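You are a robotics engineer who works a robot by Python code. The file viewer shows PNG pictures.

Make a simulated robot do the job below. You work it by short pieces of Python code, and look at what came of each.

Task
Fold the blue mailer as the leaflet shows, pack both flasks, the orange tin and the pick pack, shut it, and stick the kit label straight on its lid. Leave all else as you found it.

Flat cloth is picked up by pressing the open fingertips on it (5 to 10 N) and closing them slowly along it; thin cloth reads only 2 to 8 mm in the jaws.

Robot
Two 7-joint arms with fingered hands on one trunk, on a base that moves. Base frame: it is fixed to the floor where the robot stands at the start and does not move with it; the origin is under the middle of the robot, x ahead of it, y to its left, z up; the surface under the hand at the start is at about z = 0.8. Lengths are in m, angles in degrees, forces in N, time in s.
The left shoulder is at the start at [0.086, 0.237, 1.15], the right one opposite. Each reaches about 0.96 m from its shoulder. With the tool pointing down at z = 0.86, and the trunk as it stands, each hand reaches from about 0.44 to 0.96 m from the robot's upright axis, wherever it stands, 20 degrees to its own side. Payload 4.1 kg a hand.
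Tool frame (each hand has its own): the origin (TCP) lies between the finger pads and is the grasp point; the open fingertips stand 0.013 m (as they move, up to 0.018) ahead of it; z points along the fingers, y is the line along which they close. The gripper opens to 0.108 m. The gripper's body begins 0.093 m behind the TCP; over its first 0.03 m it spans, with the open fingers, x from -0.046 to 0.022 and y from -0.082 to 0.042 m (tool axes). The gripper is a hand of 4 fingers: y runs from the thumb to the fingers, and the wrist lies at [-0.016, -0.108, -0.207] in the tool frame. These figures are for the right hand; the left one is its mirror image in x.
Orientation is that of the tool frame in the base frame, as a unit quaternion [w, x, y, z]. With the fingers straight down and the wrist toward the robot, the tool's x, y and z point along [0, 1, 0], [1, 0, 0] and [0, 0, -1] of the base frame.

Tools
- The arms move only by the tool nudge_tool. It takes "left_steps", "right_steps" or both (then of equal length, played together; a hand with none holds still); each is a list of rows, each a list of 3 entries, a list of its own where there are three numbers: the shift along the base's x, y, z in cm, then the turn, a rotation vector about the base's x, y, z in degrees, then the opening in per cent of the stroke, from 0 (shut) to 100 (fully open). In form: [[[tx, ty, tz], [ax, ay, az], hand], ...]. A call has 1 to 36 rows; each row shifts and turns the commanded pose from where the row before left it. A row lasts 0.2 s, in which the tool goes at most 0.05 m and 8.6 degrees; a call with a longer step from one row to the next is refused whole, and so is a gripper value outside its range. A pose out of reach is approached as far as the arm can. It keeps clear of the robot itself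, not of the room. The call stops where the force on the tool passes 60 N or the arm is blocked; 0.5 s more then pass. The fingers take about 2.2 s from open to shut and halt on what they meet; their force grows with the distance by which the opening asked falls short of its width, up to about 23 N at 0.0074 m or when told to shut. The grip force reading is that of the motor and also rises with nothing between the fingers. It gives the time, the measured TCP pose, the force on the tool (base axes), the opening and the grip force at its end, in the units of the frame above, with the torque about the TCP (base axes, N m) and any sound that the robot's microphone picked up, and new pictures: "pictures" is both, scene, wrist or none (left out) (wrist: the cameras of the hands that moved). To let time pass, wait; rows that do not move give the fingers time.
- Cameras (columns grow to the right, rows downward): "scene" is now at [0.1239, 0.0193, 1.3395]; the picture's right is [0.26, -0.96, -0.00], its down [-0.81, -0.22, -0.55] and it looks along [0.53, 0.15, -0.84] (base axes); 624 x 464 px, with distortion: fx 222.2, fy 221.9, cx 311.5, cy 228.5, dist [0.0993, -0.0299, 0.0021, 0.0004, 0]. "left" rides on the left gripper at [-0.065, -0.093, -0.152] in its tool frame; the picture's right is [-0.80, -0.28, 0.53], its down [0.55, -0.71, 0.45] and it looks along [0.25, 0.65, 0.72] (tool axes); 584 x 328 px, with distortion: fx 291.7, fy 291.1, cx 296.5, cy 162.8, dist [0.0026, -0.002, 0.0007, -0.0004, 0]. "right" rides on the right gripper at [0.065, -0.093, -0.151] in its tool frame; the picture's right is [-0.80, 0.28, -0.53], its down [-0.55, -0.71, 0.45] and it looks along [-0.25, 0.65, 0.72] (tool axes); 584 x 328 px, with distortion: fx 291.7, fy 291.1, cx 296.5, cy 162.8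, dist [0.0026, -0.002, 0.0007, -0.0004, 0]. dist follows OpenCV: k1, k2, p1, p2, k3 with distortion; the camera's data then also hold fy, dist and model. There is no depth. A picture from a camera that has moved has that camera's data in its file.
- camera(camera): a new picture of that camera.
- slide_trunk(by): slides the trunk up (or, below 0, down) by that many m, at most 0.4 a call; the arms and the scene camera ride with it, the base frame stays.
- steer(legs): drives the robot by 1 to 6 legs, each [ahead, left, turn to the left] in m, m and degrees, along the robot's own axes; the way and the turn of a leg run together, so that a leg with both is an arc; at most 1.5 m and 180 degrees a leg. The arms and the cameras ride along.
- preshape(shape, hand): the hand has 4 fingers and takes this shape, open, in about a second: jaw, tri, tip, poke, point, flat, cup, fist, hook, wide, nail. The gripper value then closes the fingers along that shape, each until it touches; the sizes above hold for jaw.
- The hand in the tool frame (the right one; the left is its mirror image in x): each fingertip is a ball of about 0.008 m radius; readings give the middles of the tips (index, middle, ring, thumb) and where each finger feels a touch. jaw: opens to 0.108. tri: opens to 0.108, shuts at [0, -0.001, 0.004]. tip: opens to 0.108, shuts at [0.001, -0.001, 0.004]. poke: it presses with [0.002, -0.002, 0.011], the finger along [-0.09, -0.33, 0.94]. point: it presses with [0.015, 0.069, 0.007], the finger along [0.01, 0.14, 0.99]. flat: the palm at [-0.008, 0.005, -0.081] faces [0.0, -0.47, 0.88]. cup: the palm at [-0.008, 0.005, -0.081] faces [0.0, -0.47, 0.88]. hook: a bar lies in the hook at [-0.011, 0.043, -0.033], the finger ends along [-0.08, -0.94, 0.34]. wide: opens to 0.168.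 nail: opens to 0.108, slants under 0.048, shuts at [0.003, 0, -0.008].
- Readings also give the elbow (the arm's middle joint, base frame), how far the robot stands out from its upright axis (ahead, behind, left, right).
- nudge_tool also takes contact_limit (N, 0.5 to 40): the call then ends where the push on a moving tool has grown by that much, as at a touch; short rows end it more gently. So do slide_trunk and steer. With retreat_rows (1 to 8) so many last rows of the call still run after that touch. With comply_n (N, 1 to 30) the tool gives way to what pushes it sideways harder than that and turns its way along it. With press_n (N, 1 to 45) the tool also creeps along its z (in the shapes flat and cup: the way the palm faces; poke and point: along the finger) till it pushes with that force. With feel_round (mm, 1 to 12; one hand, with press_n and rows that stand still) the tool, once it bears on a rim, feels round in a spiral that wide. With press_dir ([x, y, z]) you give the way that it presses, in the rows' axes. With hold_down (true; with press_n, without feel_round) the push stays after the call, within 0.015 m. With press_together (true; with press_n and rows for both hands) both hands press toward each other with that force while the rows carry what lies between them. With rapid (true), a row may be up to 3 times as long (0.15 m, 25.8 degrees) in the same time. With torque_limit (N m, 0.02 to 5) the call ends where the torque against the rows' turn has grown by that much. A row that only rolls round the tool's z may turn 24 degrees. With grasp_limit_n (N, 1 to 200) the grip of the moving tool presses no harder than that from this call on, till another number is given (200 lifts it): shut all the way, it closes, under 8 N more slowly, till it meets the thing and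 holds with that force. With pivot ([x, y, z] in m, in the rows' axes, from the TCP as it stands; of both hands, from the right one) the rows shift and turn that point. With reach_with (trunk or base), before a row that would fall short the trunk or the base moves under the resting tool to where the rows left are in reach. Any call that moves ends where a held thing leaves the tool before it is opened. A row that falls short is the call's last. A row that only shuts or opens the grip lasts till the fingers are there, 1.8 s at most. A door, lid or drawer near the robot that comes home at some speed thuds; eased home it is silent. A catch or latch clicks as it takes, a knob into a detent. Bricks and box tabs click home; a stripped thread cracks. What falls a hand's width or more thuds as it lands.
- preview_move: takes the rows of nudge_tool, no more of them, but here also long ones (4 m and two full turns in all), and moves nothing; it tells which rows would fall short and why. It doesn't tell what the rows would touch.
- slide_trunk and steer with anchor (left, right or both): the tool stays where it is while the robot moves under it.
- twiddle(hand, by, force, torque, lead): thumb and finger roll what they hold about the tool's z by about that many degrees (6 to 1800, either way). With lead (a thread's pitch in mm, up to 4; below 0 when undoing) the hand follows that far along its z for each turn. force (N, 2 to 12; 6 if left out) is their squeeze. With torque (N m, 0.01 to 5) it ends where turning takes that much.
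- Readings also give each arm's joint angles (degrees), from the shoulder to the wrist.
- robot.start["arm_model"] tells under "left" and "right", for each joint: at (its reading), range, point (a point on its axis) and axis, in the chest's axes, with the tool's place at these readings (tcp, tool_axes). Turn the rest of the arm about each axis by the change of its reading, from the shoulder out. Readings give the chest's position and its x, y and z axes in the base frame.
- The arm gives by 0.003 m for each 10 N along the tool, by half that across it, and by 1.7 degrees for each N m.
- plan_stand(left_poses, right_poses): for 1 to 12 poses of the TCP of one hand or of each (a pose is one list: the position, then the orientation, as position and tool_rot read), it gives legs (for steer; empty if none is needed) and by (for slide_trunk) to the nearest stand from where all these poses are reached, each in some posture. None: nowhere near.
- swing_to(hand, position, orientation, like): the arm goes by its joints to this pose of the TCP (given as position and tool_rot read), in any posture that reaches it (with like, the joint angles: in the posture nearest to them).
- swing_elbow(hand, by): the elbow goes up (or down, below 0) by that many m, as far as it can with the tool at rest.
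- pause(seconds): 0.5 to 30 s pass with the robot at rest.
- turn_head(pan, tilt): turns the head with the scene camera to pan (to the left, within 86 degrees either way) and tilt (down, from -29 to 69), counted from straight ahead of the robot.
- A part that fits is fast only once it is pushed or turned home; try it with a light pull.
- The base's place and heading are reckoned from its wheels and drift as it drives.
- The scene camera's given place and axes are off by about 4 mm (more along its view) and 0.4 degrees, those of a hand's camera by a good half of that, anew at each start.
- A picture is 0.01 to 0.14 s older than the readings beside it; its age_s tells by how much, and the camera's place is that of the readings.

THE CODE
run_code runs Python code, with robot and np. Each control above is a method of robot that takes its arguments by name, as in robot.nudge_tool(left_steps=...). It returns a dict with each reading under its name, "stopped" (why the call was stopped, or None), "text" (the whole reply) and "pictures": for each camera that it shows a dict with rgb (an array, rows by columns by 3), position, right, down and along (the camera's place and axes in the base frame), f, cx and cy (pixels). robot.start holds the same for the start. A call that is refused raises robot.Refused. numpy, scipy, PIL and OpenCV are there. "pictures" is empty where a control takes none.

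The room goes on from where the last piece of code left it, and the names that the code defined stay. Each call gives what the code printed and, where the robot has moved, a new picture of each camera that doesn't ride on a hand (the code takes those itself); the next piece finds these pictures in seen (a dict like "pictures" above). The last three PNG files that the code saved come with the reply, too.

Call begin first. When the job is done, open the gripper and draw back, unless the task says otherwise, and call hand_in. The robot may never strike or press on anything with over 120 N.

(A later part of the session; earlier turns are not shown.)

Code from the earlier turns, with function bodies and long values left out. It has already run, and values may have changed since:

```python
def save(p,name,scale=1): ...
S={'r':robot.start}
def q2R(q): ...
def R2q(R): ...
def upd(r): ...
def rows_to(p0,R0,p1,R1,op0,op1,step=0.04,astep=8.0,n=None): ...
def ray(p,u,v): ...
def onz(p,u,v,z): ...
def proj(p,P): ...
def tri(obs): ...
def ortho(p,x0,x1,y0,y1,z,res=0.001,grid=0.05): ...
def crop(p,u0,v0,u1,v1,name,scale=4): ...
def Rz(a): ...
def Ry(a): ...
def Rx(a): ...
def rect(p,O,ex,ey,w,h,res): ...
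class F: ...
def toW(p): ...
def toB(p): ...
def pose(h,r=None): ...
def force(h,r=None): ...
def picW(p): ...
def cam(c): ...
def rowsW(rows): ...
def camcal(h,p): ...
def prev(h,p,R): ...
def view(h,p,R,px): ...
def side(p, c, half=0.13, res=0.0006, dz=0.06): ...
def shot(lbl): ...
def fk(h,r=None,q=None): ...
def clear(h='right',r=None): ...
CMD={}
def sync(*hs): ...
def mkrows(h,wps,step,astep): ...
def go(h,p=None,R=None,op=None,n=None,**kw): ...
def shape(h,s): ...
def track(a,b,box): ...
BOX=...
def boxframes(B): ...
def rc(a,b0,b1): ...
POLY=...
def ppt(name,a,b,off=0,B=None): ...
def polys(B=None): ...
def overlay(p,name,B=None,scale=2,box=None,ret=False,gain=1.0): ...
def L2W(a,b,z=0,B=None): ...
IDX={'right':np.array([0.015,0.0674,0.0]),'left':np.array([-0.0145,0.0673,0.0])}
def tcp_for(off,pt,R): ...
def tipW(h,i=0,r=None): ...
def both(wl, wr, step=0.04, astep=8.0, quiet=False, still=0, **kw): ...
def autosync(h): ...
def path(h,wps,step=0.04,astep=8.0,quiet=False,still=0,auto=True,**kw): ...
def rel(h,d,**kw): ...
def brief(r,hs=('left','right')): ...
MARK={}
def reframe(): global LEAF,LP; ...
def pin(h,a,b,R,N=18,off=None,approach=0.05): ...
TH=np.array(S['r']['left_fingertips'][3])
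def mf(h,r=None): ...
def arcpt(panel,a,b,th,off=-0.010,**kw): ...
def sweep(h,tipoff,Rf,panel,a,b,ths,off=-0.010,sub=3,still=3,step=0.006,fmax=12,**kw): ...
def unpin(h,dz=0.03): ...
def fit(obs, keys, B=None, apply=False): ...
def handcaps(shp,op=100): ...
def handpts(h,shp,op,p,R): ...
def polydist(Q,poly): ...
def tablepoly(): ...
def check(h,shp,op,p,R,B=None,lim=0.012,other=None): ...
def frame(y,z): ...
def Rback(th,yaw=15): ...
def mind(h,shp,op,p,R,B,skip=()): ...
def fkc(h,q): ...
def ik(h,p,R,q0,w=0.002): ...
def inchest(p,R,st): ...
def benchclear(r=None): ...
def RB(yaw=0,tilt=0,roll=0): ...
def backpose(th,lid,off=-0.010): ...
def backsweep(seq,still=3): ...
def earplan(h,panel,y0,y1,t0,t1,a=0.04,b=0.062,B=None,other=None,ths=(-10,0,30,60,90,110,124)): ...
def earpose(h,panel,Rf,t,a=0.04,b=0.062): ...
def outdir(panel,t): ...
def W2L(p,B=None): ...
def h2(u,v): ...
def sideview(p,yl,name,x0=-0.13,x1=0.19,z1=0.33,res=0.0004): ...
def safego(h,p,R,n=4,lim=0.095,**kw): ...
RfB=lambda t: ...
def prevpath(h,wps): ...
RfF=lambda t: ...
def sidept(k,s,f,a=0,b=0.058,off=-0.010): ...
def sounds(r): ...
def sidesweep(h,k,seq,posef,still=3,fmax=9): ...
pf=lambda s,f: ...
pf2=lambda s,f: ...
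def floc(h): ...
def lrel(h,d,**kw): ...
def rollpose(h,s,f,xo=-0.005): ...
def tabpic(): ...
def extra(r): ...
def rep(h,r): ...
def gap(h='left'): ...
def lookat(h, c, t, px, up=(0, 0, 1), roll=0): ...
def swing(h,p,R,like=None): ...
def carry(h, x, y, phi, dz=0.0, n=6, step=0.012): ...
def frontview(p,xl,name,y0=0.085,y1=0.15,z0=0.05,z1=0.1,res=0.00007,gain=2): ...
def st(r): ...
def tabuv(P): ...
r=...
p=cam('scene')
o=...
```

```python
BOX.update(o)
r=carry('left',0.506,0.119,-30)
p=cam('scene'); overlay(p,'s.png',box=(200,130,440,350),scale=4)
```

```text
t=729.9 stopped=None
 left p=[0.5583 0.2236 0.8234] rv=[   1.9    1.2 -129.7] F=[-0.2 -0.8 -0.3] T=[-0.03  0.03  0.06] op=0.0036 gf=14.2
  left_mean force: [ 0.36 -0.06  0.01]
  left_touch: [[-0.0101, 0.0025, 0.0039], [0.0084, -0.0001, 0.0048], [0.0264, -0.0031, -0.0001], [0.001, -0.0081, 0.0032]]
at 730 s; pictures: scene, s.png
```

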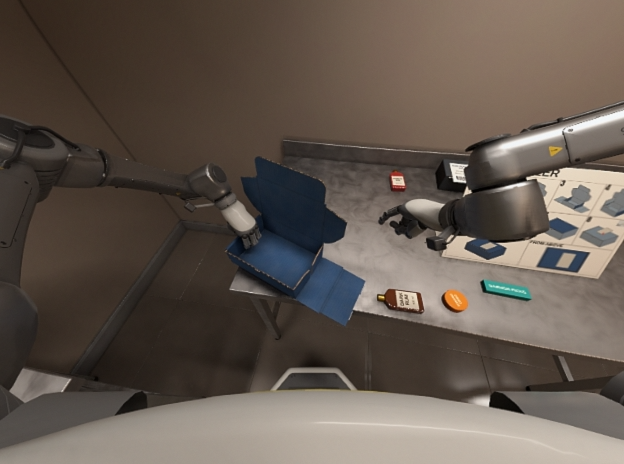

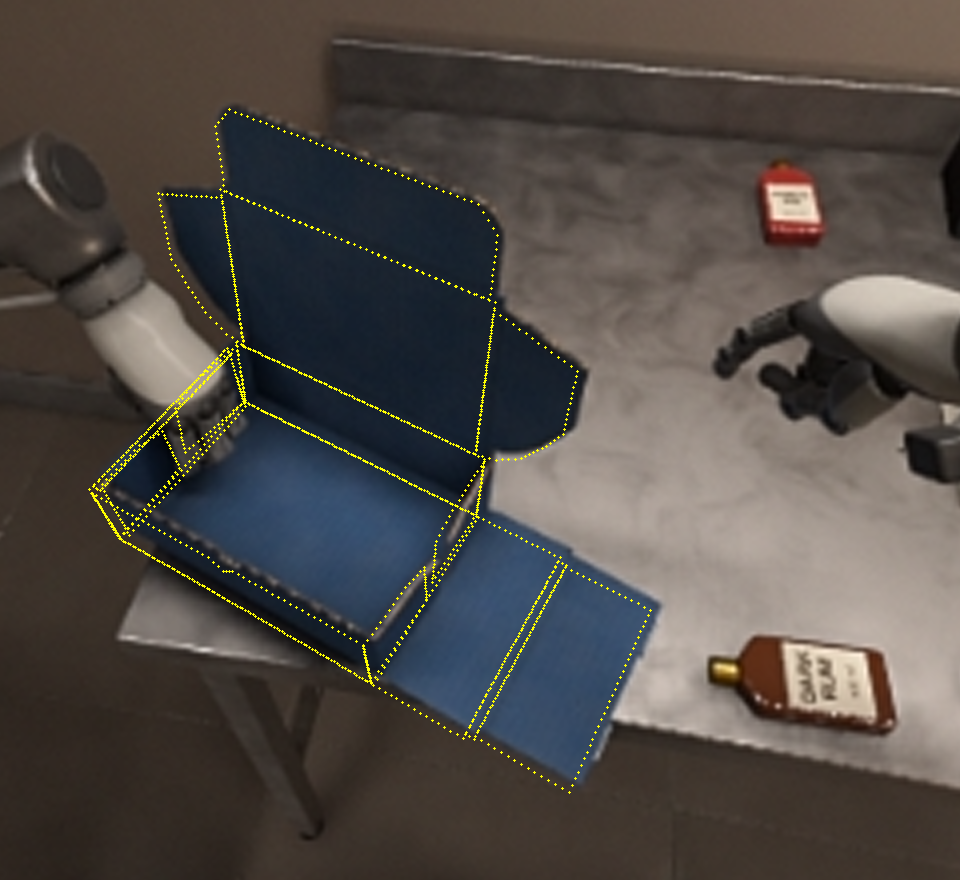

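```python
r=go('left',op=35,n=3,still=4,grasp_limit_n=200,auto=False); rep('left',r)
r=lrel('left',[-0.01,0,0.11],step=0.02); rep('left',r)
r=lrel('left',[-0.04,0.02,0.03]); 
print(robot.plan_stand.__doc__)
# poses needed
RT=RB(88,-40); THR=TH*np.array([-1,1,1])
def thumbpose(s,f,a=-0.06,b=0.056,off=-0.010):
    return tcp_for(THR,sidept('R',s,f,a=a,b=b,off=off),RT),RT
for sf in [(0,0),(45,10),(89,25)]: print(thumbpose(*sf)[0])
for sf in [(40,0),(90,60),(90,120),(90,180)]: print(rollpose('right',*sf)[0],rollpose('right',*sf)[2])
```

```text
t=732.6 stopped=None
 left p=[0.5583 0.2236 0.8235] rv=[   1.9    1.2 -129.8] F=[ 0.2 -0.3 -0.2] T=[-0.   -0.02  0.02] op=0.0371 gf=0.0
  left_mean force: [-0.02 -0.07 -0.1 ]
p [-0.0071  0.1168  0.0235] F [ 0.  -0.1 -0.1] op 0.0371 gf 0.0   
p [-0.0161  0.1158  0.1332] F [-0.9  0.1 -0.4] op 0.0371 gf 0.0   
None
[ 0.3361 -0.0527  0.8052]
[ 0.3563 -0.0177  0.9144]
[0.4125 0.0795 0.9533]
[ 0.365  -0.1153  0.8506] 80.18867924528303
[0.441  0.0163 0.8988] 67.32679107423908
[0.4506 0.033  0.8633] 49.27371575787984
[0.4415 0.0172 0.8265] 12.09145785991249
at 735 s; pictures: scene
```

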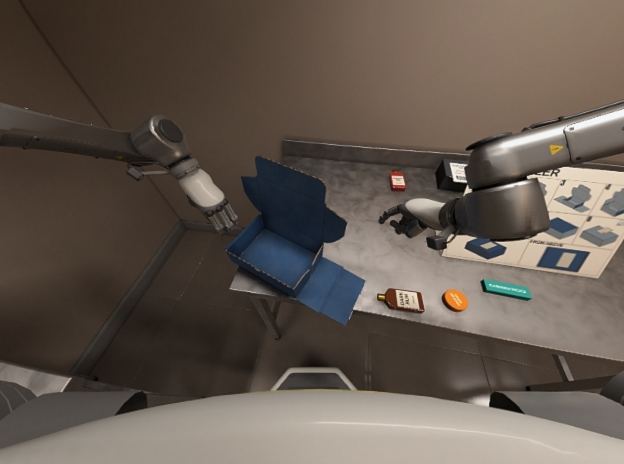

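```python
r=upd(robot.steer(legs=[[-0.13,0.10,-8]])); print(r['stopped'], r['robot x, y, heading']); reframe(); print(clear(),benchclear())
p=cam('scene'); overlay(p,'s.png')
```

```text
None [-0.3759, 0.095, 23.4]
box [0.6133 0.0976 0.    ] -21.799999999999997 {'corner': array([0.4929, 0.2109, 0.8   ]), 'backleft': array([1.1861, 0.1984, 0.8   ]), 'frontright': array([ 0.4751, -0.5105,  0.8   ]), 'bench': array([0.2467, 0.5068, 0.8   ]), 'rum': array([ 0.5361, -0.3   ,  0.82  ]), 'tin': array([ 0.5571, -0.4407,  0.82  ]), 'picks': array([ 0.6129, -0.5907,  0.82  ]), 'punch': array([ 1.0691, -0.3317,  0.82  ])}
0.4094634700214078 0.39261837198542654
at 737 s; pictures: scene, s.png
```

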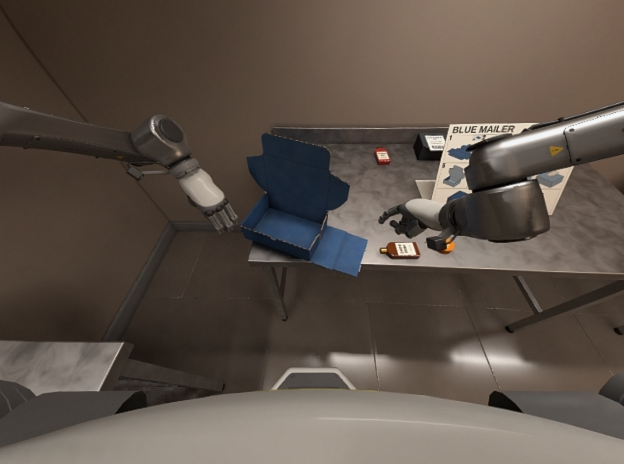

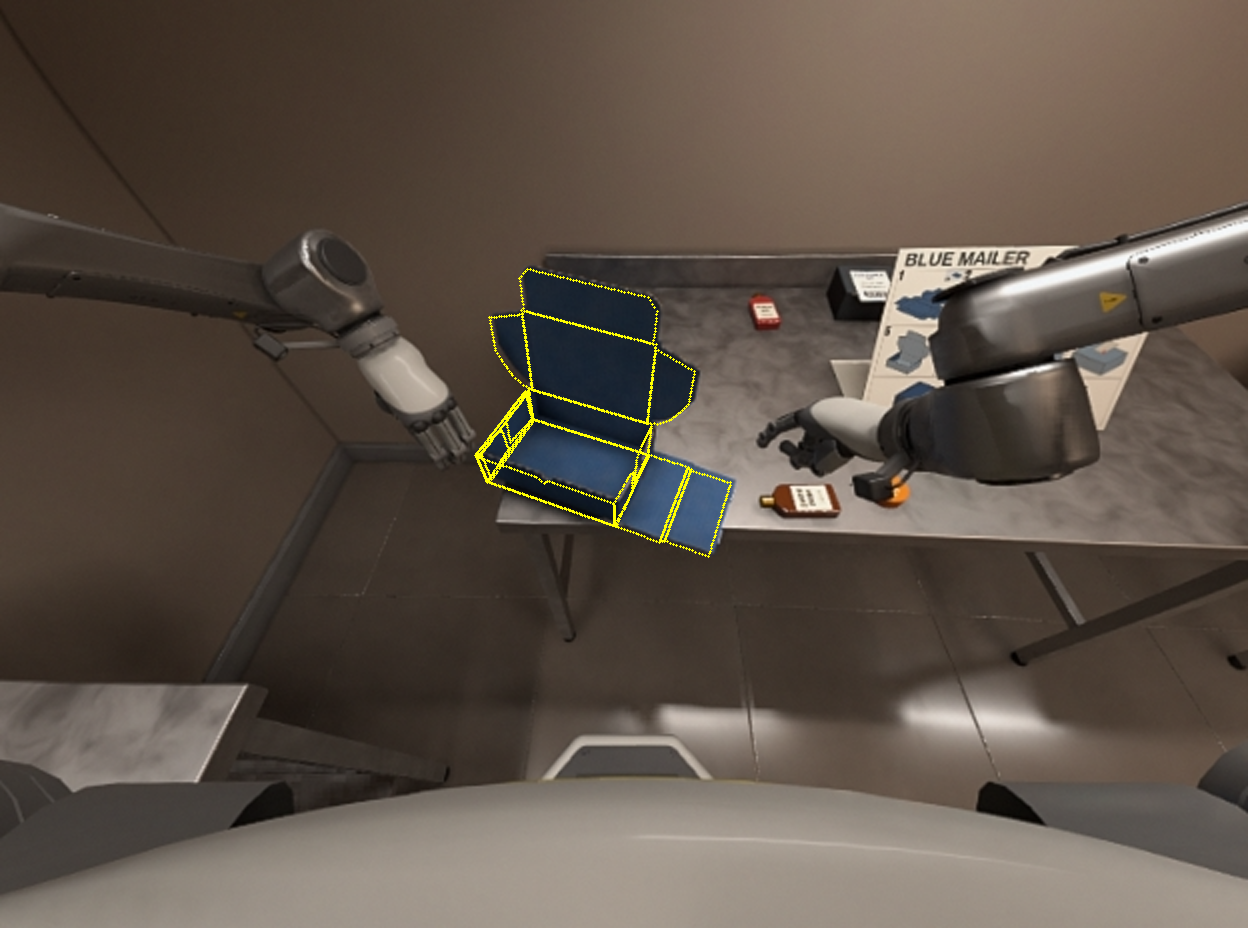

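```python
RT=RB(88,-40)
p0,_=thumbpose(0,0); print(p0)
pa=p0+Rz(BOX['phi']).apply([0,-0.04,0.15])
print(prev('right',pa,RT)[:300])
shape('right','nail'); shape('left','point')
go('right',pa,RT,op=43,quiet=True); print(S['r']['right_joint angles'],clear())
RP=RB(-55); pl=tcp_for(IDX['left'],L2W(-0.01,0.02,0.17),RP)
print(check('left','point',100,pl,RP,lim=0.03))
go('left',pl,RP,quiet=True); print(S['r']['left_joint angles'],benchclear())
pr=cam('right'); pL=cam('left'); overlay(pr,'r.png',gain=1.3); overlay(pL,'l.png',gain=1.3)
```

```text
[ 0.4697 -0.0966  0.8052]
every row is in reach
right fingertips at the last pose, as now bent (base frame): [[0.079, 0.204, 0.997], [0.105, 0.107, 0.997], [0.121, 0.101, 0.999], [0.083, 0.16, 0.998]]
[40.6, 77.8, -66.3, 123.7, -164.9, -11.0, -128.8] 0.41459537482856035

[92.9, 62.8, -122.4, 93.3, -20.6, 28.0, 97.0] 0.5108184681168148
at 744 s; pictures: scene, r.png, l.png
```

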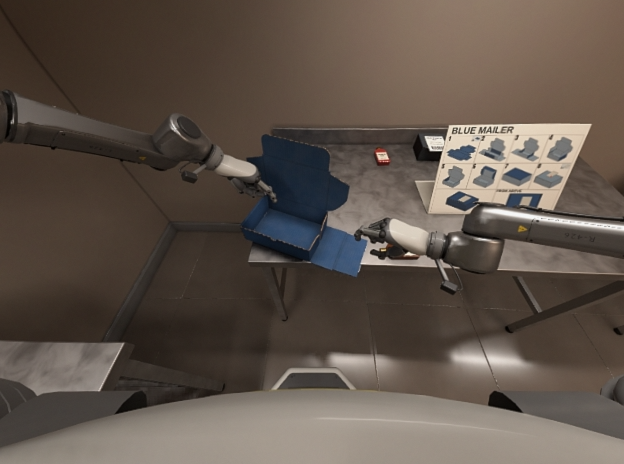

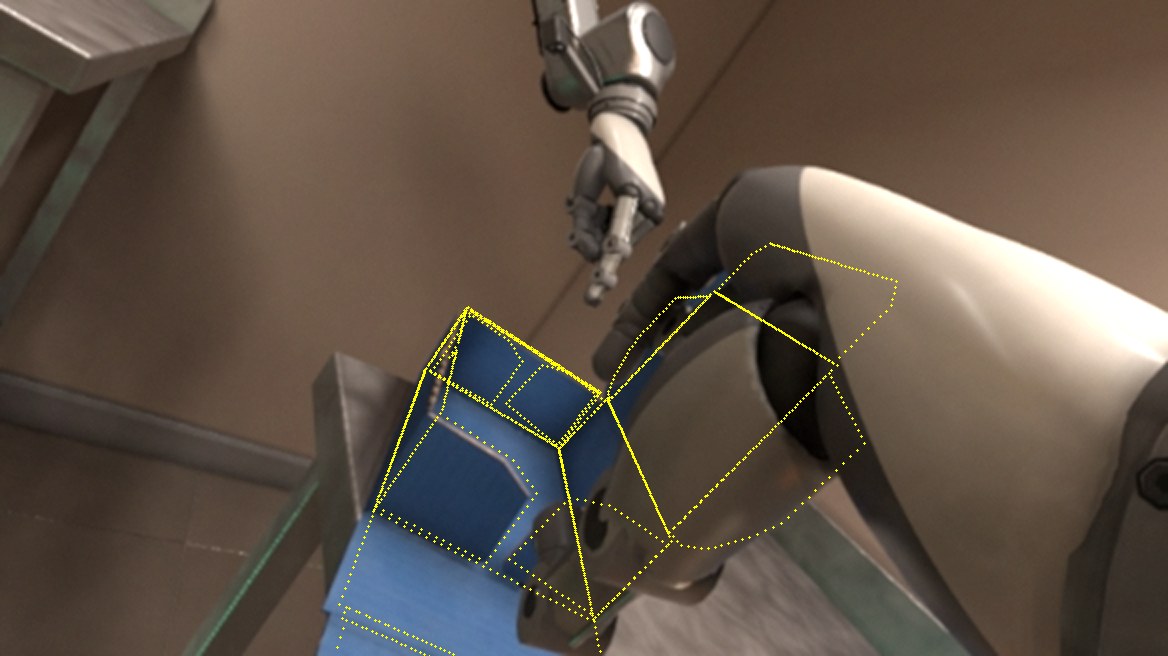

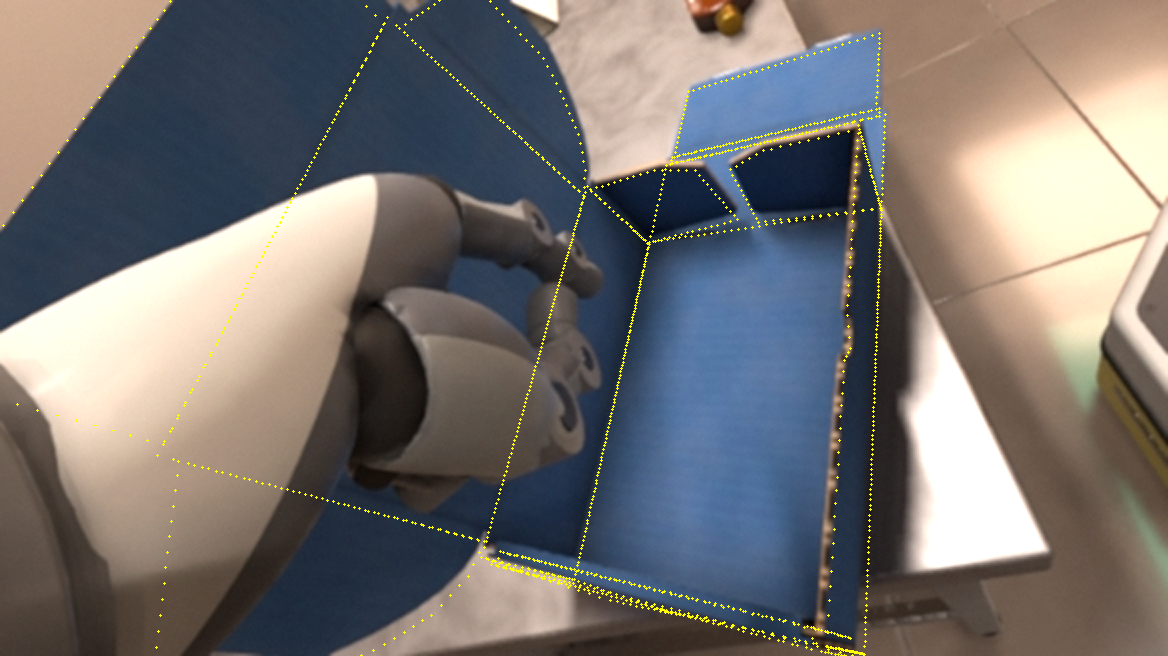

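```python
print({k:np.round(POLY[k],4).tolist() for k in ['sR','front','efR','wR','tuck','lid']})
obs=[(pL,(880,32),'iR',-0.076,0.073),(pL,(688,88),'iR',0.076,0.073),(pL,(859,124),'front',-0.122,0.0745),(pL,(590,184),'back',-0.122,0.0755),(pL,(486,541),'back',0.122,0.0755),
(pr,(432,415),'front',-0.122,0.0745),(pr,(466,309),'sL',-0.0815,0.076),(pr,(324,610),'sR',-0.0815,0.076),(pr,(360,517),'sR',-0.0815,0.0)]
o=fit(obs,['x','y','phi','back'])
BOX.update(o)
RT=RB(88,-40); RP=RB(-55)
pp=tcp_for(IDX['left'],L2W(0.0,-0.0,0.011),RP); print('pin',check('left','point',100,pp,RP,lim=0.02))
for sf in [(0,0),(30,5),(60,15),(89,25)]:
    p_,R_=thumbpose(*sf); print(sf,check('right','nail',43,p_,R_,B=dict(BOX,sR=sf[0],pR=sf[1]/2,iR=sf[1]/2),other=('left','point',100,pp,RP)))
for sf in [(40,0),(90,30),(90,90),(90,130),(90,160),(90,180)]:
    p_,R_,op=rollpose('right',*sf); print(sf,check('right','jaw',op,p_,R_,B=dict(BOX,sR=sf[0],pR=sf[1]/2,iR=sf[1]/2),other=('left','point',100,pp,RP)))
# table edge from the left camera
for uv in [(1050,552),(800,60),(880,205)]: print(onz(pL,uv[0]/2,uv[1]/2,0.8))
```

```text
{'sR': [[-0.0815, 0.0], [0.0815, 0.0], [0.0815, 0.076], [-0.0815, 0.076]], 'front': [[-0.122, 0.0], [0.122, 0.0], [0.122, 0.0745], [0.011, 0.0745], [0.0, 0.0635], [-0.011, 0.0745], [-0.122, 0.0745]], 'efR': [[0.002, 0.0], [0.002, 0.076], [0.058, 0.076], [0.069, 0.052], [0.072, 0.0]], 'wR': [[0.001, 0.0], [0.005, 0.018], [0.02, 0.038], [0.045, 0.055], [0.065, 0.065], [0.128, 0.065], [0.15, 0.0]], 'tuck': [[-0.11, 0.0], [0.11, 0.0], [0.11, 0.052], [0.095, 0.069], [-0.095, 0.069], [-0.11, 0.052]], 'lid': [[-0.114, 0.0], [0.114, 0.0], [0.114, 0.157], [-0.114, 0.157]]}
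{'x': 0.6093, 'y': 0.0938, 'phi': -21.7507, 'back': 81.4678} res mm [3.3 2.7 3.8 2.4 3.3 3.8 1.7 3.4 4.5]
pin base/index2 1, table/index2 3, base/index1 14, table/index1 16, iL/ring2 19
(0, 0) iR/thumb2 -1, iR/thumb1 -0, iR/thumb0 9
(30, 5) iR/thumb2 -1, iR/thumb1 11
(60, 15) iR/thumb2 -1, iR/ring1 12
(89, 25) iR/thumb2 -1
(40, 0) iR/mid1 -11, iR/mid2 -9, iR/ring1 -8, iR/ring2 -7, iR/index1 -2, iR/index2 -1, table/thumb2 7, iR/index0 10, iR/ring0 10, iR/mid0 12
(90, 30) iR/index2 -1, iR/mid2 -1, iR/ring2 3, iR/mid1 10
(90, 90) iR/index2 -0, iR/mid2 -0, sR/thumb2 1, efR/thumb2 2, iR/ring2 4, pR/thumb2 7, sR/thumb1 8, pR/thumb1 8, ebR/thumb2 10, iR/index1 12
(90, 130) iR/mid2 0, iR/index2 0, sR/thumb2 1, efR/thumb2 1, sR/thumb1 1, iR/ring2 3, pR/thumb1 3, efR/thumb1 5, pR/thumb2 6, ebR/thumb2 8, iR/index1 10, iR/thumb1 11, ebR/thumb1 11
(90, 160) efR/thumb2 0, iR/mid2 0, iR/index2 0, sR/thumb2 1, efR/thumb1 1, sR/thumb1 2, iR/ring2 2, sR/thumb0 5, pR/thumb0 5, iR/index1 6, ebR/thumb2 7, pR/thumb1 8, ebR/thumb1 10
(90, 180) efR/thumb2 0, iR/mid2 0, iR/index2 0, iR/ring2 1, sR/thumb2 1, iR/index1 2, efR/thumb1 3, sR/thumb1 4, ebR/thumb2 7, iR/index0 7, iR/ring1 8, ebR/ring2 9, ebR/mid2 9, sR/thumb0 9, sR/mid2 9, sR/index2 9, sR/ring2 10, iR/thumb2 10, efR/index2 10, pR/thumb0 10, iR/mid1 11, ebR/thumb1 11, sR/index1 11, base/index2 11, base/mid2 11, efR/index1 12, pR/index0 12
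[0.4976 0.2154 0.8   ]
[ 0.4915 -0.1536  0.8   ]
[0.4911 0.0096 0.8   ]
at 744 s; pictures: none, as the robot has not moved
```

```python
r=pin('left',0.005,-0.01,RP,N=18,approach=0.12)
p0,_=thumbpose(0,0,off=-0.018)
pout=p0+Rz(BOX['phi']).apply([0,-0.04,0])
print(check('right','nail',43,pout,RT,lim=0.02),'|',check('right','nail',43,p0,RT,lim=0.02))
go('right',pout+[0,0,0.05],RT,quiet=True)
r=go('right',pout,RT,step=0.012,quiet=True,contact_limit=3); rep('right',r)
r=go('right',p0,RT,step=0.008,quiet=True,contact_limit=3); rep('right',r)
print(W2L(tipW('right',3)), r['right_joint angles'])
pr=cam('right'); overlay(pr,'r.png',gain=1.3)
```

```text
t=748.9 stopped=None
 left p=[0.6092 0.1504 0.8051] rv=[ -1.3  -1.4 -76.8] F=[-1.9  4.3 14.8] T=[-1.07  0.   -0.14] op=0.0000 gf=0.1
  left_mean force: [-1.33  3.05 11.4 ]
  left_still pressing with: 18
  left_touch: [[-0.0177, 0.0735, 0.0053], None, None, None]
iR/index2 11, iR/mid1 17, iR/ring1 17, table/ring1 17, iR/mid2 18, iR/thumb2 19, iR/ring2 19, table/ring2 19 | iR/thumb1 4, iR/thumb0 6, iR/thumb2 7, iR/index2 11, iR/mid1 13, iR/ring1 13, pR/index2 14, iR/mid2 15, iR/ring2 15, table/ring1 15, table/ring2 17, sR/index2 17, table/index2 17
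p [-0.0634 -0.2752 -0.0034] F [ 0.1  0.4 -0.4] op 0.0472 gf 0.0   
p [-0.0613 -0.2357 -0.0027] F [ 0.4  0.2 -0.5] op 0.0472 gf 0.1   
[-0.0603 -0.2652 -0.0161] [35.8, 59.0, -75.9, 99.3, -156.7, -21.0, -150.9]
at 755 s; pictures: scene, r.png
```

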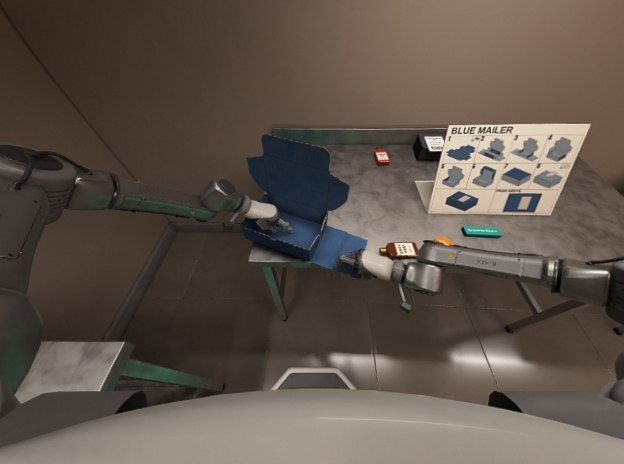

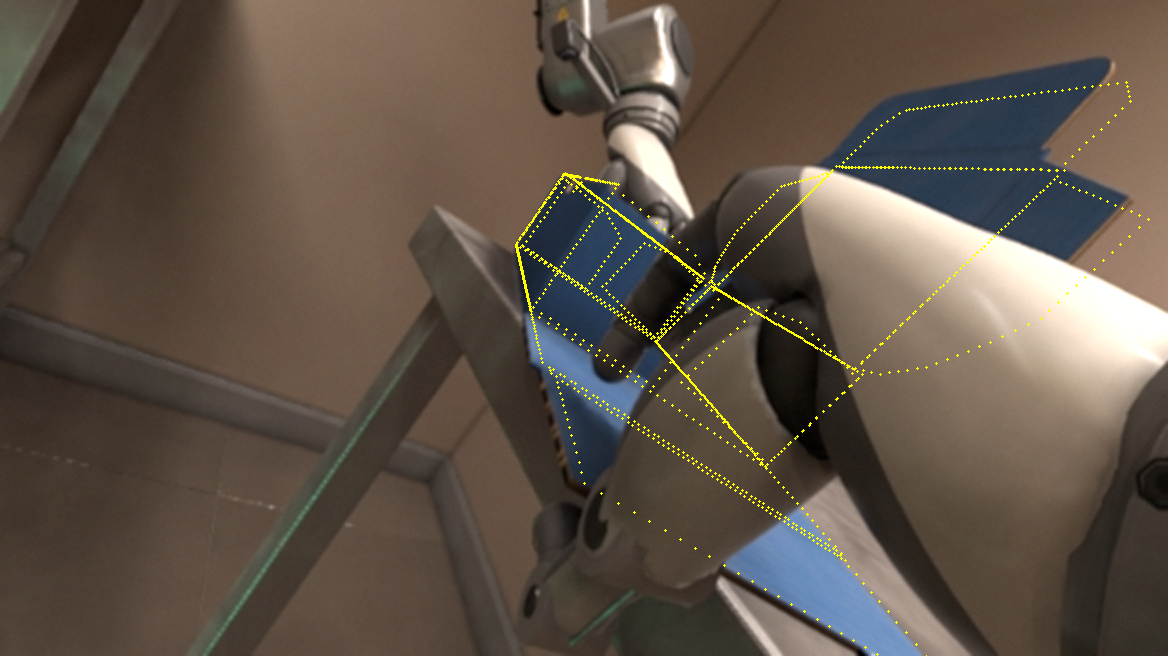

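```python
r=sidesweep('right','R',[(0,0),(10,5),(25,10),(45,15)],thumbpose,fmax=7)
p=cam('scene'); overlay(p,'s.png',B=dict(BOX,sR=45,pR=7,iR=8),box=(200,110,440,310),scale=4)
pL=cam('left'); overlay(pL,'l.png',B=dict(BOX,sR=45,pR=7,iR=8))
```

```text
(10, 5) Floc [-0.1  0.5 -0.2] [None, None, None, [-0.0022, -0.0259, -0.0143]] op 0.0467 clr 0.38  
(25, 10) Floc [ 0.2 -0.1 -0.8] [None, None, None, [-0.0001, -0.0238, -0.0106]] op 0.0469 clr 0.39  
(45, 15) Floc [ 0.3 -0.9 -0.7] [None, None, None, [-0.0008, -0.0237, -0.0083]] op 0.0468 clr 0.41
at 761 s; pictures: scene, s.png, l.png
```

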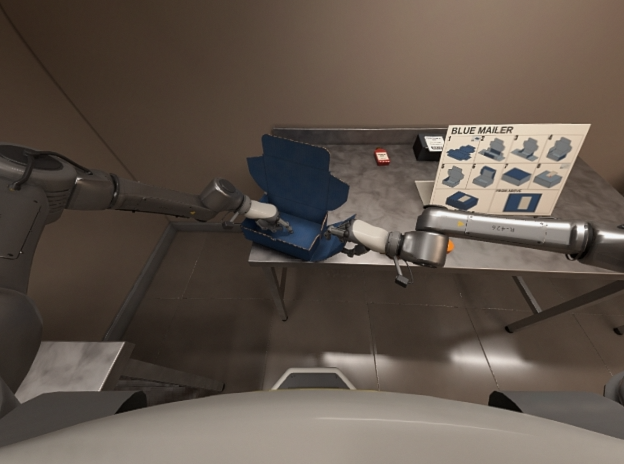

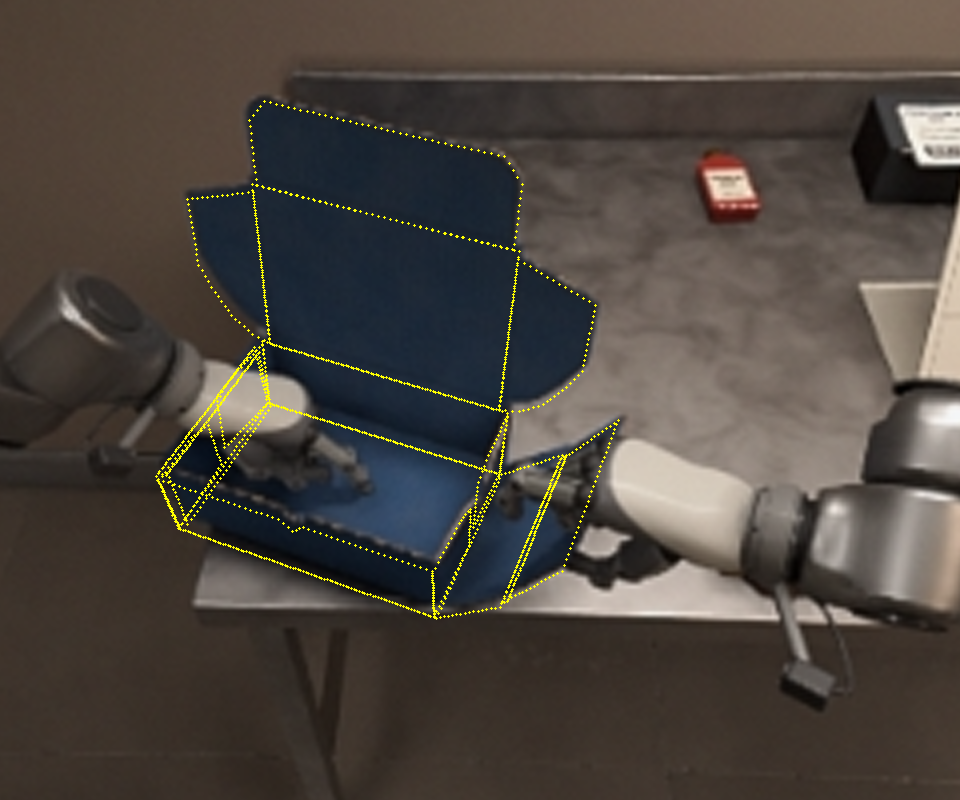

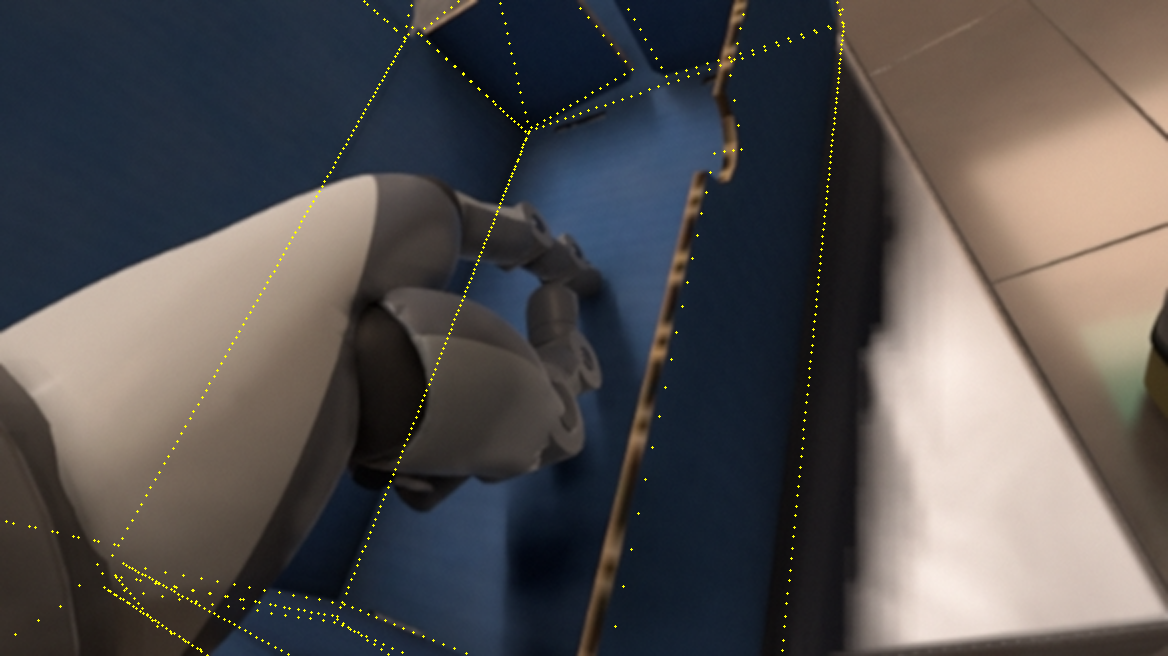

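```python
r=sidesweep('right','R',[(45,15),(65,20),(80,23),(89,25)],thumbpose,fmax=7)
upd(robot.pause(seconds=8))
p=cam('scene'); overlay(p,'s.png',B=dict(BOX,sR=89,pR=12,iR=13),box=(200,110,440,310),scale=4)
r=sidesweep('right','R',[(89,25),(75,15),(65,8),(58,4)],thumbpose,fmax=7)
p=cam('scene'); overlay(p,'s2.png',B=dict(BOX,sR=58,pR=2,iR=2),box=(200,110,440,310),scale=4)
```

```text
(65, 20) Floc [ 0.2 -0.7 -0.1] [None, None, None, [-0.0061, -0.0261, 0.0]] op 0.0448 clr 0.42  
(80, 23) Floc [-0.6 -1.1  0.2] [None, None, None, [-0.0069, -0.0251, 0.0005]] op 0.0470 clr 0.41  
(89, 25) Floc [ 0.2 -1.7 -0.3] [None, None, None, [0.0029, -0.0279, 0.0007]] op 0.0470 clr 0.41  
(75, 15) Floc [ 0.1 -0.6 -0.1] None op 0.0468 clr 0.42  
(65, 8) Floc [ 0.1  0.3 -0.2] None op 0.0468 clr 0.42  
(58, 4) Floc [-0.  -0.   0.1] None op 0.0468 clr 0.42
at 782 s; pictures: scene, s.png, s2.png
```

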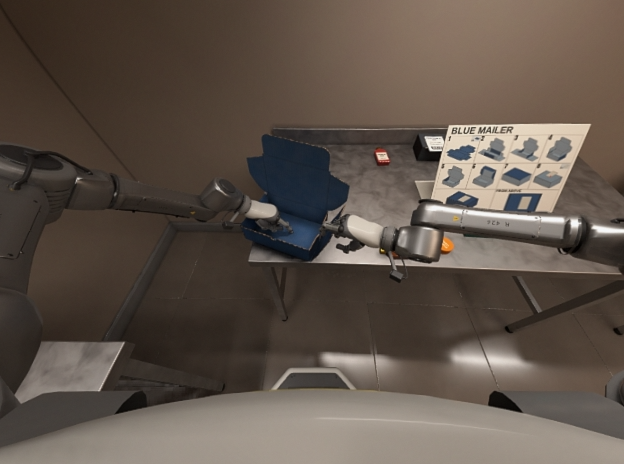

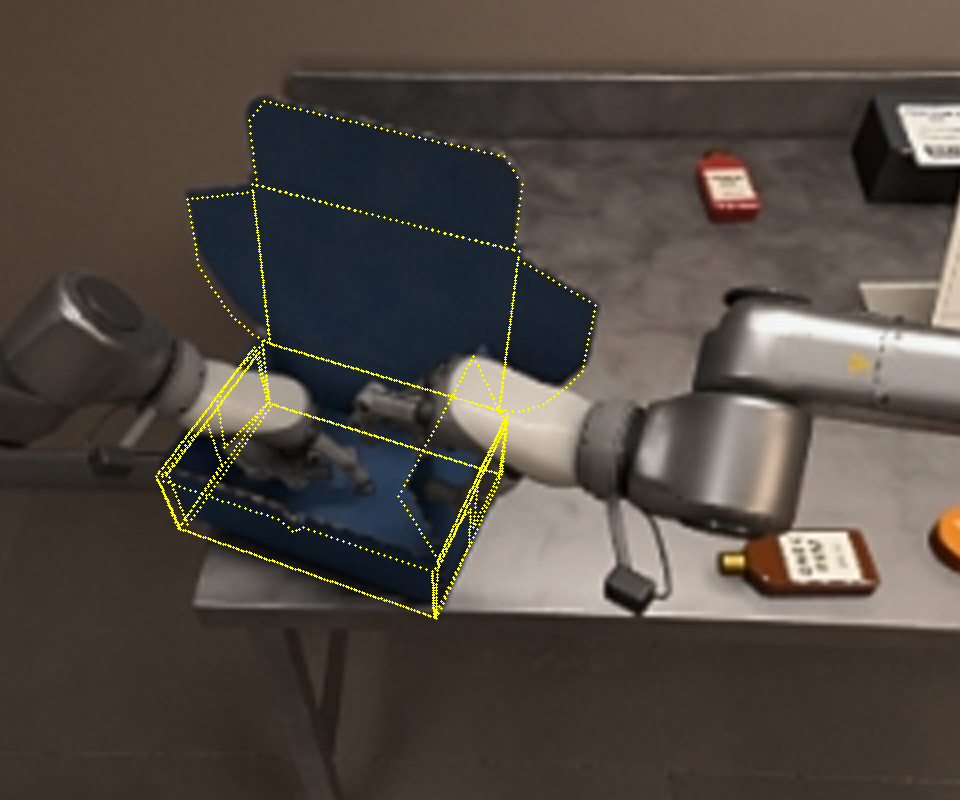

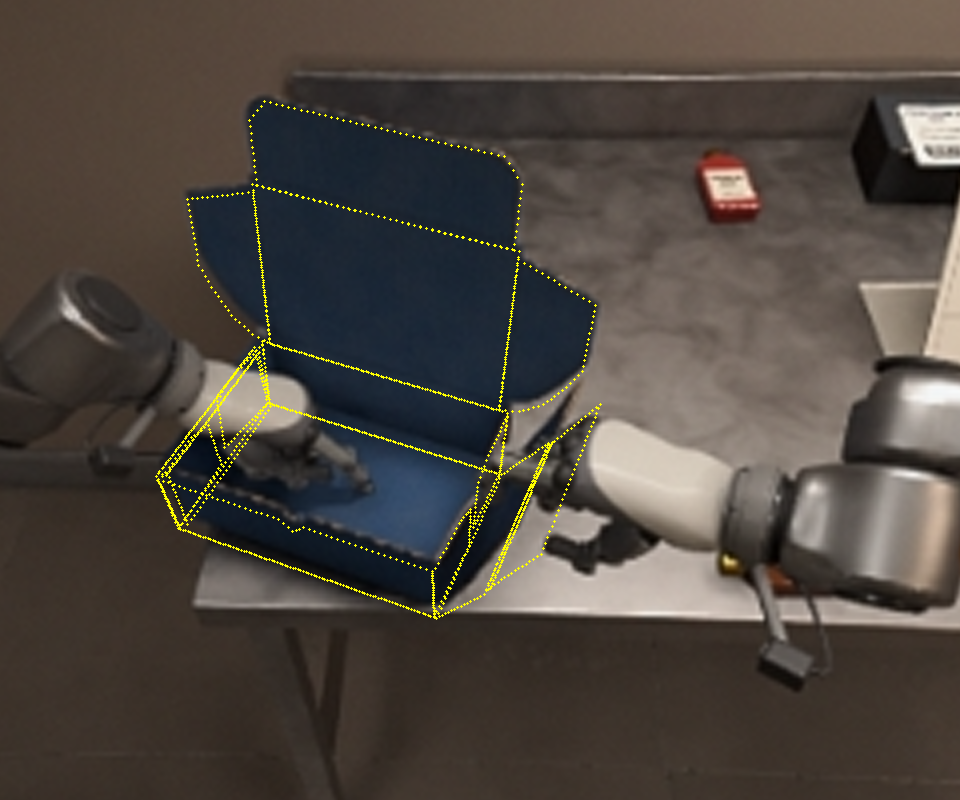

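```python
o=fit([(p,((576+800)/2,(395+440)/2),'iR',0.076,0.073)],['sR'],B=dict(BOX,sR=68,pR=2,iR=2,x=BOX['x']+0.006,y=BOX['y']-0.003))
Bn=dict(BOX,sR=o['sR'],pR=2,iR=2)
print([W2L(tipW('right',i)) for i in range(4)], W2L(ppt('iR',0,0.073,0,Bn)))
for d in [[0,0,0],[0,0,0.02],[0,-0.01,0.035],[0,-0.04,0.04],[0,-0.09,0.04]]:
    print(d,check('right','nail',43,CMD['right'][0]+Rz(BOX['phi']).apply(d),RT,B=Bn,lim=0.02))
```

```text
{'sR': 65.1473} res mm [9.6]
[array([-0.0602, -0.1563,  0.157 ]), array([-0.0531, -0.2118,  0.1676]), array([-0.0362, -0.2203,  0.1722]), array([-0.0606, -0.2049,  0.1165])] [ 0.     -0.1846  0.1456]
[0, 0, 0] iR/mid1 4, iR/ring1 5, iR/mid2 6, iR/ring2 6, iR/thumb2 16, iR/ring0 20
[0, 0, 0.02] iR/thumb2 9
[0, -0.01, 0.035] iR/thumb2 18
[0, -0.04, 0.04] 
[0, -0.09, 0.04]
at 782 s; pictures: none, as the robot has not moved
```

```python
c=CMD['right'][0].copy()
r=path('right',[(c+Rz(BOX['phi']).apply(d),RT) for d in [[0,0,0.02],[0,-0.01,0.035],[0,-0.04,0.04],[0,-0.11,0.04]]],step=0.015,quiet=True); rep('right',r)
shape('right','jaw')
p_,R_,op=rollpose('right',48,0)
go('right',None,R_,op=op,quiet=True)
pr=cam('right'); overlay(pr,'r.png',B=Bn,gain=1.3)
p=cam('scene'); overlay(p,'s2.png',B=Bn,box=(200,110,440,310),scale=4)
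print(W2L(CMD['right'][0]),W2L(p_))
for sf in [(48,0),(55,0),(65,0),(75,10)]:
    p_,R_,op=rollpose('right',*sf); print(sf,W2L(p_),op,check('right','jaw',op,p_,R_,B=Bn))
```

```text
p [-0.0629 -0.2844  0.1702] F [-0.1  0.7  0. ] op 0.0468 gf 0.1   
[-0.0613 -0.2836  0.1705] [-0.005  -0.2615  0.0649]
(48, 0) [-0.005  -0.2615  0.0649] 80.18867924528303 
(55, 0) [-0.005  -0.2496  0.0759] 80.18867924528303 
(65, 0) [-0.005  -0.2307  0.0895] 80.18867924528303 iR/mid1 1, iR/index2 3, iR/mid2 3, iR/ring2 4, iR/ring1 6, iR/index1 9
(75, 10) [-0.005  -0.202   0.1045] 80.18867924528303 iR/index1 -3, iR/index0 4, iR/index2 4, iR/ring1 5, iR/ring2 7, iR/mid1 10, iR/mid2 11
at 786 s; pictures: scene, r.png, s2.png
```

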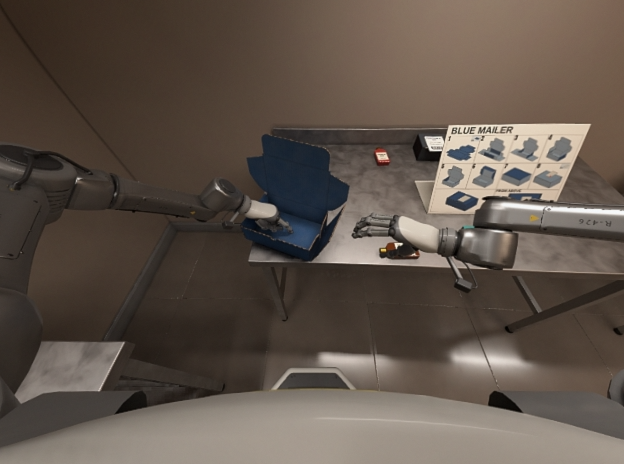

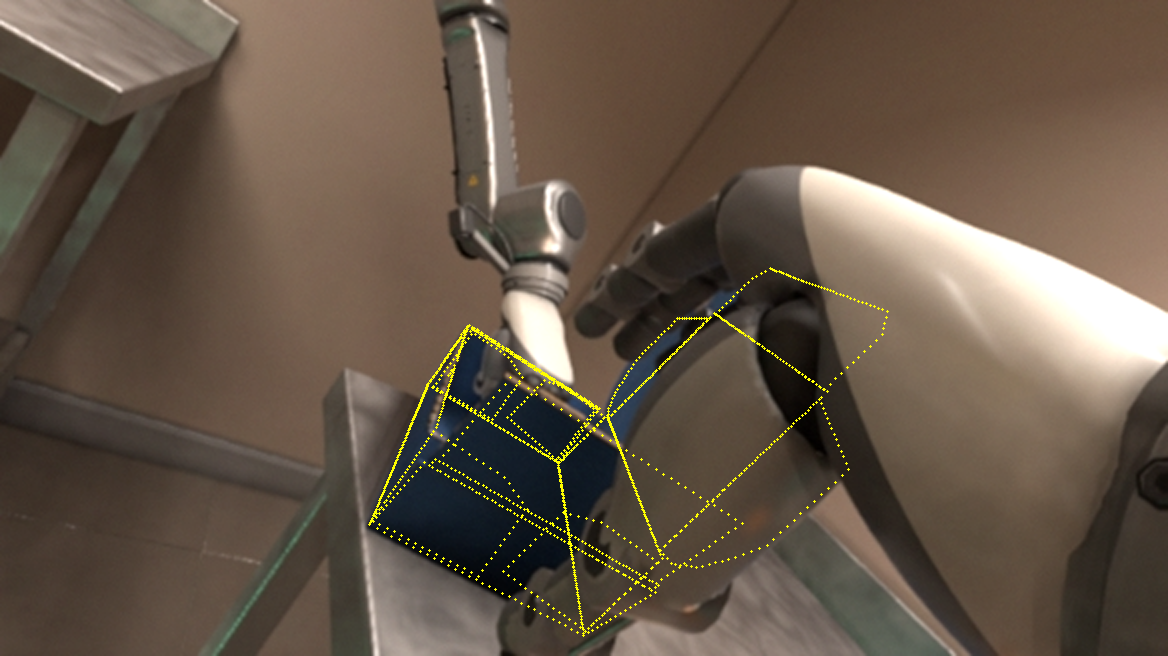

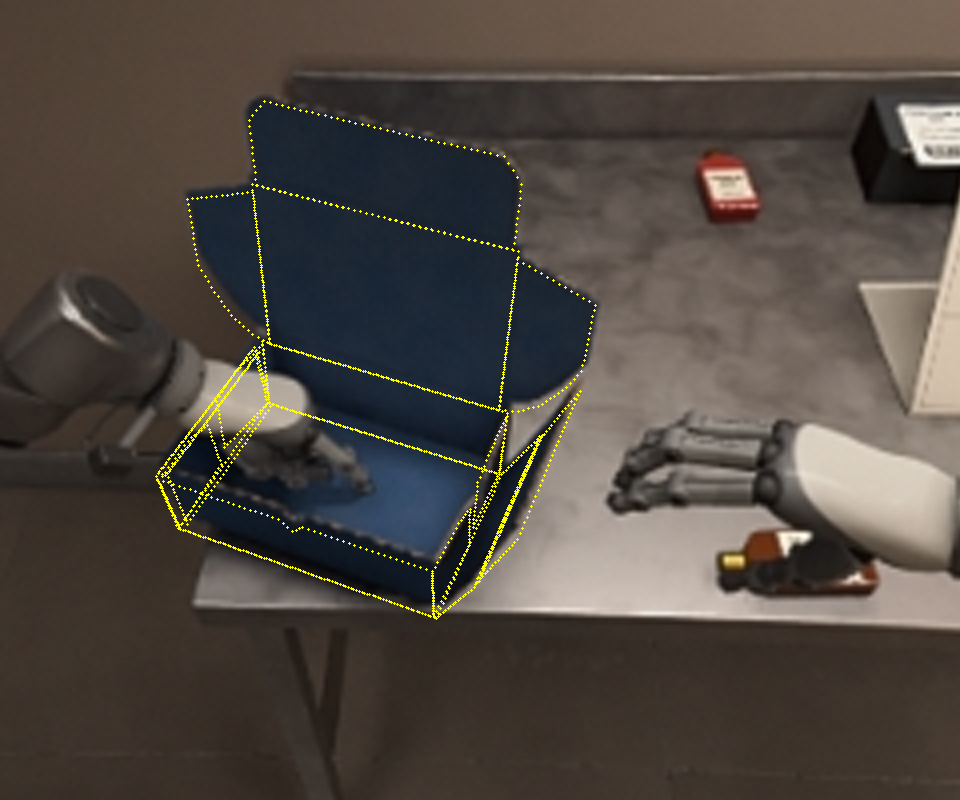

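```python
rp=lambda s,f: rollpose('right',s,f)
p_,R_,op=rp(60,0)
go('right',p_+Rz(BOX['phi']).apply([0,-0.025,0.02]),R_,op=op,quiet=True)
r=go('right',p_,R_,op=op,quiet=True,step=0.015); rep('right',r)
r=sidesweep('right','R',[(60,0),(88,28),(90,90),(90,135),(90,160),(90,180)],rp,still=0,fmax=12)
rep('right',r)
if not r['stopped']:
    r=go('right',op=0,n=2,still=6,auto=False,quiet=True); rep('right',r); print(gap('right'))
pL=cam('left'); overlay(pL,'l.png',B=dict(BOX,sR=90,pR=90,iR=90),gain=1.5)
```

```text
p [-0.0068 -0.242   0.0823] F [-0.4  0.2  0.6] op 0.0860 gf 0.1   
(88, 28) Floc [ 0.6 -1.  -0.3] [[0.0042, 0.048, 0.0122], None, None, None] op 0.0756 clr 0.37  
(90, 90) Floc [ 0.5 -0.7  2. ] [None, [-0.011, 0.0363, 0.0129], None, None] op 0.0602 clr 0.38  
(90, 135) Floc [0.  0.7 2.2] [[0.0089, 0.0277, 0.0095], [-0.0054, 0.0305, 0.0119], None, None] op 0.0480 clr 0.43  
(90, 160) Floc [-0.8  0.5  2.2] [[0.0086, 0.0156, 0.006], [-0.0094, 0.0164, 0.007], None, [-0.0004, -0.0132, 0.0017]] op 0.0322 clr 0.43  
(90, 180) Floc [ 1.9  9.  14.6] [[0.0095, 0.016, 0.0053], [-0.0089, 0.015, 0.0063], [-0.0272, 0.0138, 0.0027], [-0.0002, -0.0099, 0.0003]] op 0.0266 clr 0.43  
p [-0.0053 -0.1178  0.0328] F [ 1.9  9.  14.6] op 0.0266 gf 19.4   
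p [-0.0058 -0.1178  0.0342] F [ 1.4  7.9 15.5] op 0.0255 gf 23.1   
[-0.098  -0.0976 -0.099  -0.1311]
at 802 s; pictures: scene, l.png
```

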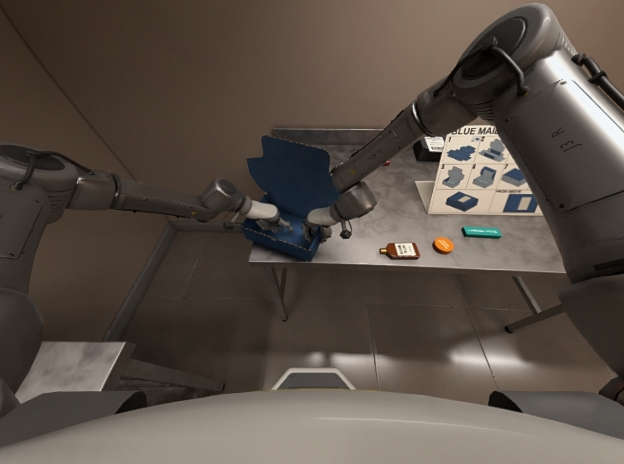

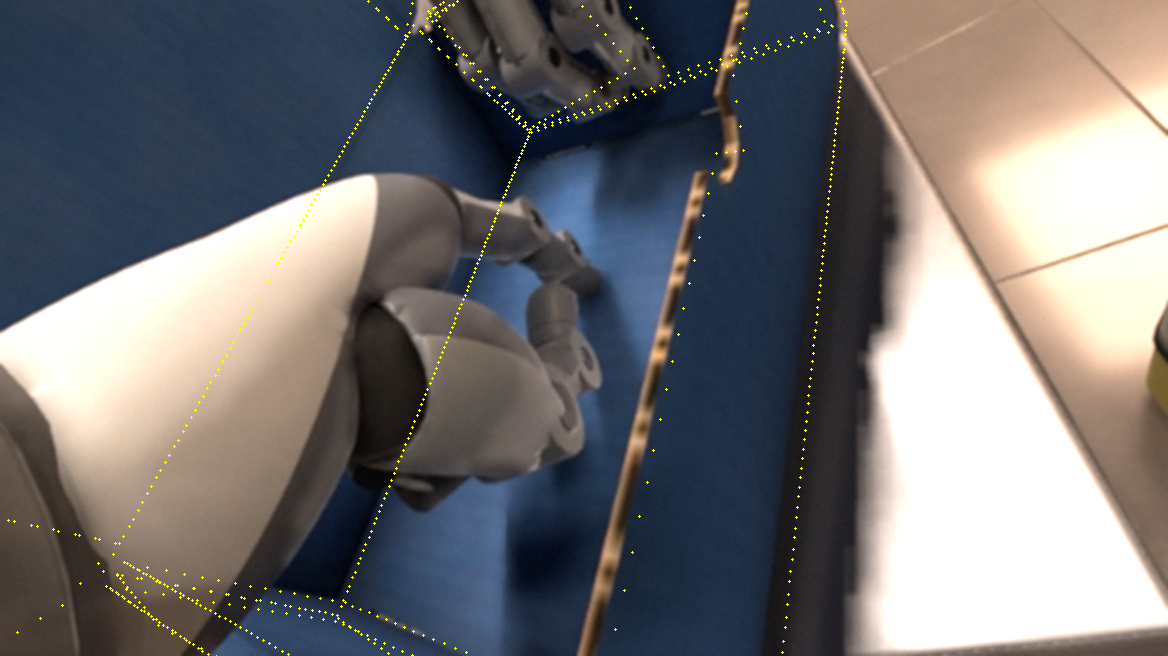

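```python
print('cmd',W2L(CMD['right'][0]), r['right_joint angles'], r['right_elbow'])
for i in range(6):
    r=lrel('right',[0,0.0005,0.002],still=2); rep('right',r)
    if floc('right')[2]<4 or r['right_opening']<0.008 or r.get('heard'): break
print(gap('right'))
pL=cam('left'); overlay(pL,'l.png',B=dict(BOX,sR=90,pR=90,iR=90),gain=1.5)
p=cam('scene'); crop(p,230,110,410,290,'c.png',5)
```

```text
cmd [-0.005  -0.1204  0.0265] [100.0, 26.2, -131.3, 89.2, -134.2, -2.4, -116.2] [0.1533, 0.0492, 1.3373]
p [-0.0059 -0.1179  0.0344] F [ 1.8  7.6 11.2] op 0.0254 gf 23.0   
p [-0.006  -0.1179  0.0346] F [2.5 6.4 7.1] op 0.0255 gf 22.8   
p [-0.0039 -0.1172  0.0335] F [0.6 5.5 2. ] op 0.0242 gf 23.3   
[-0.0979 -0.0972 -0.0983 -0.1304]
at 806 s; pictures: scene, l.png, c.png
```

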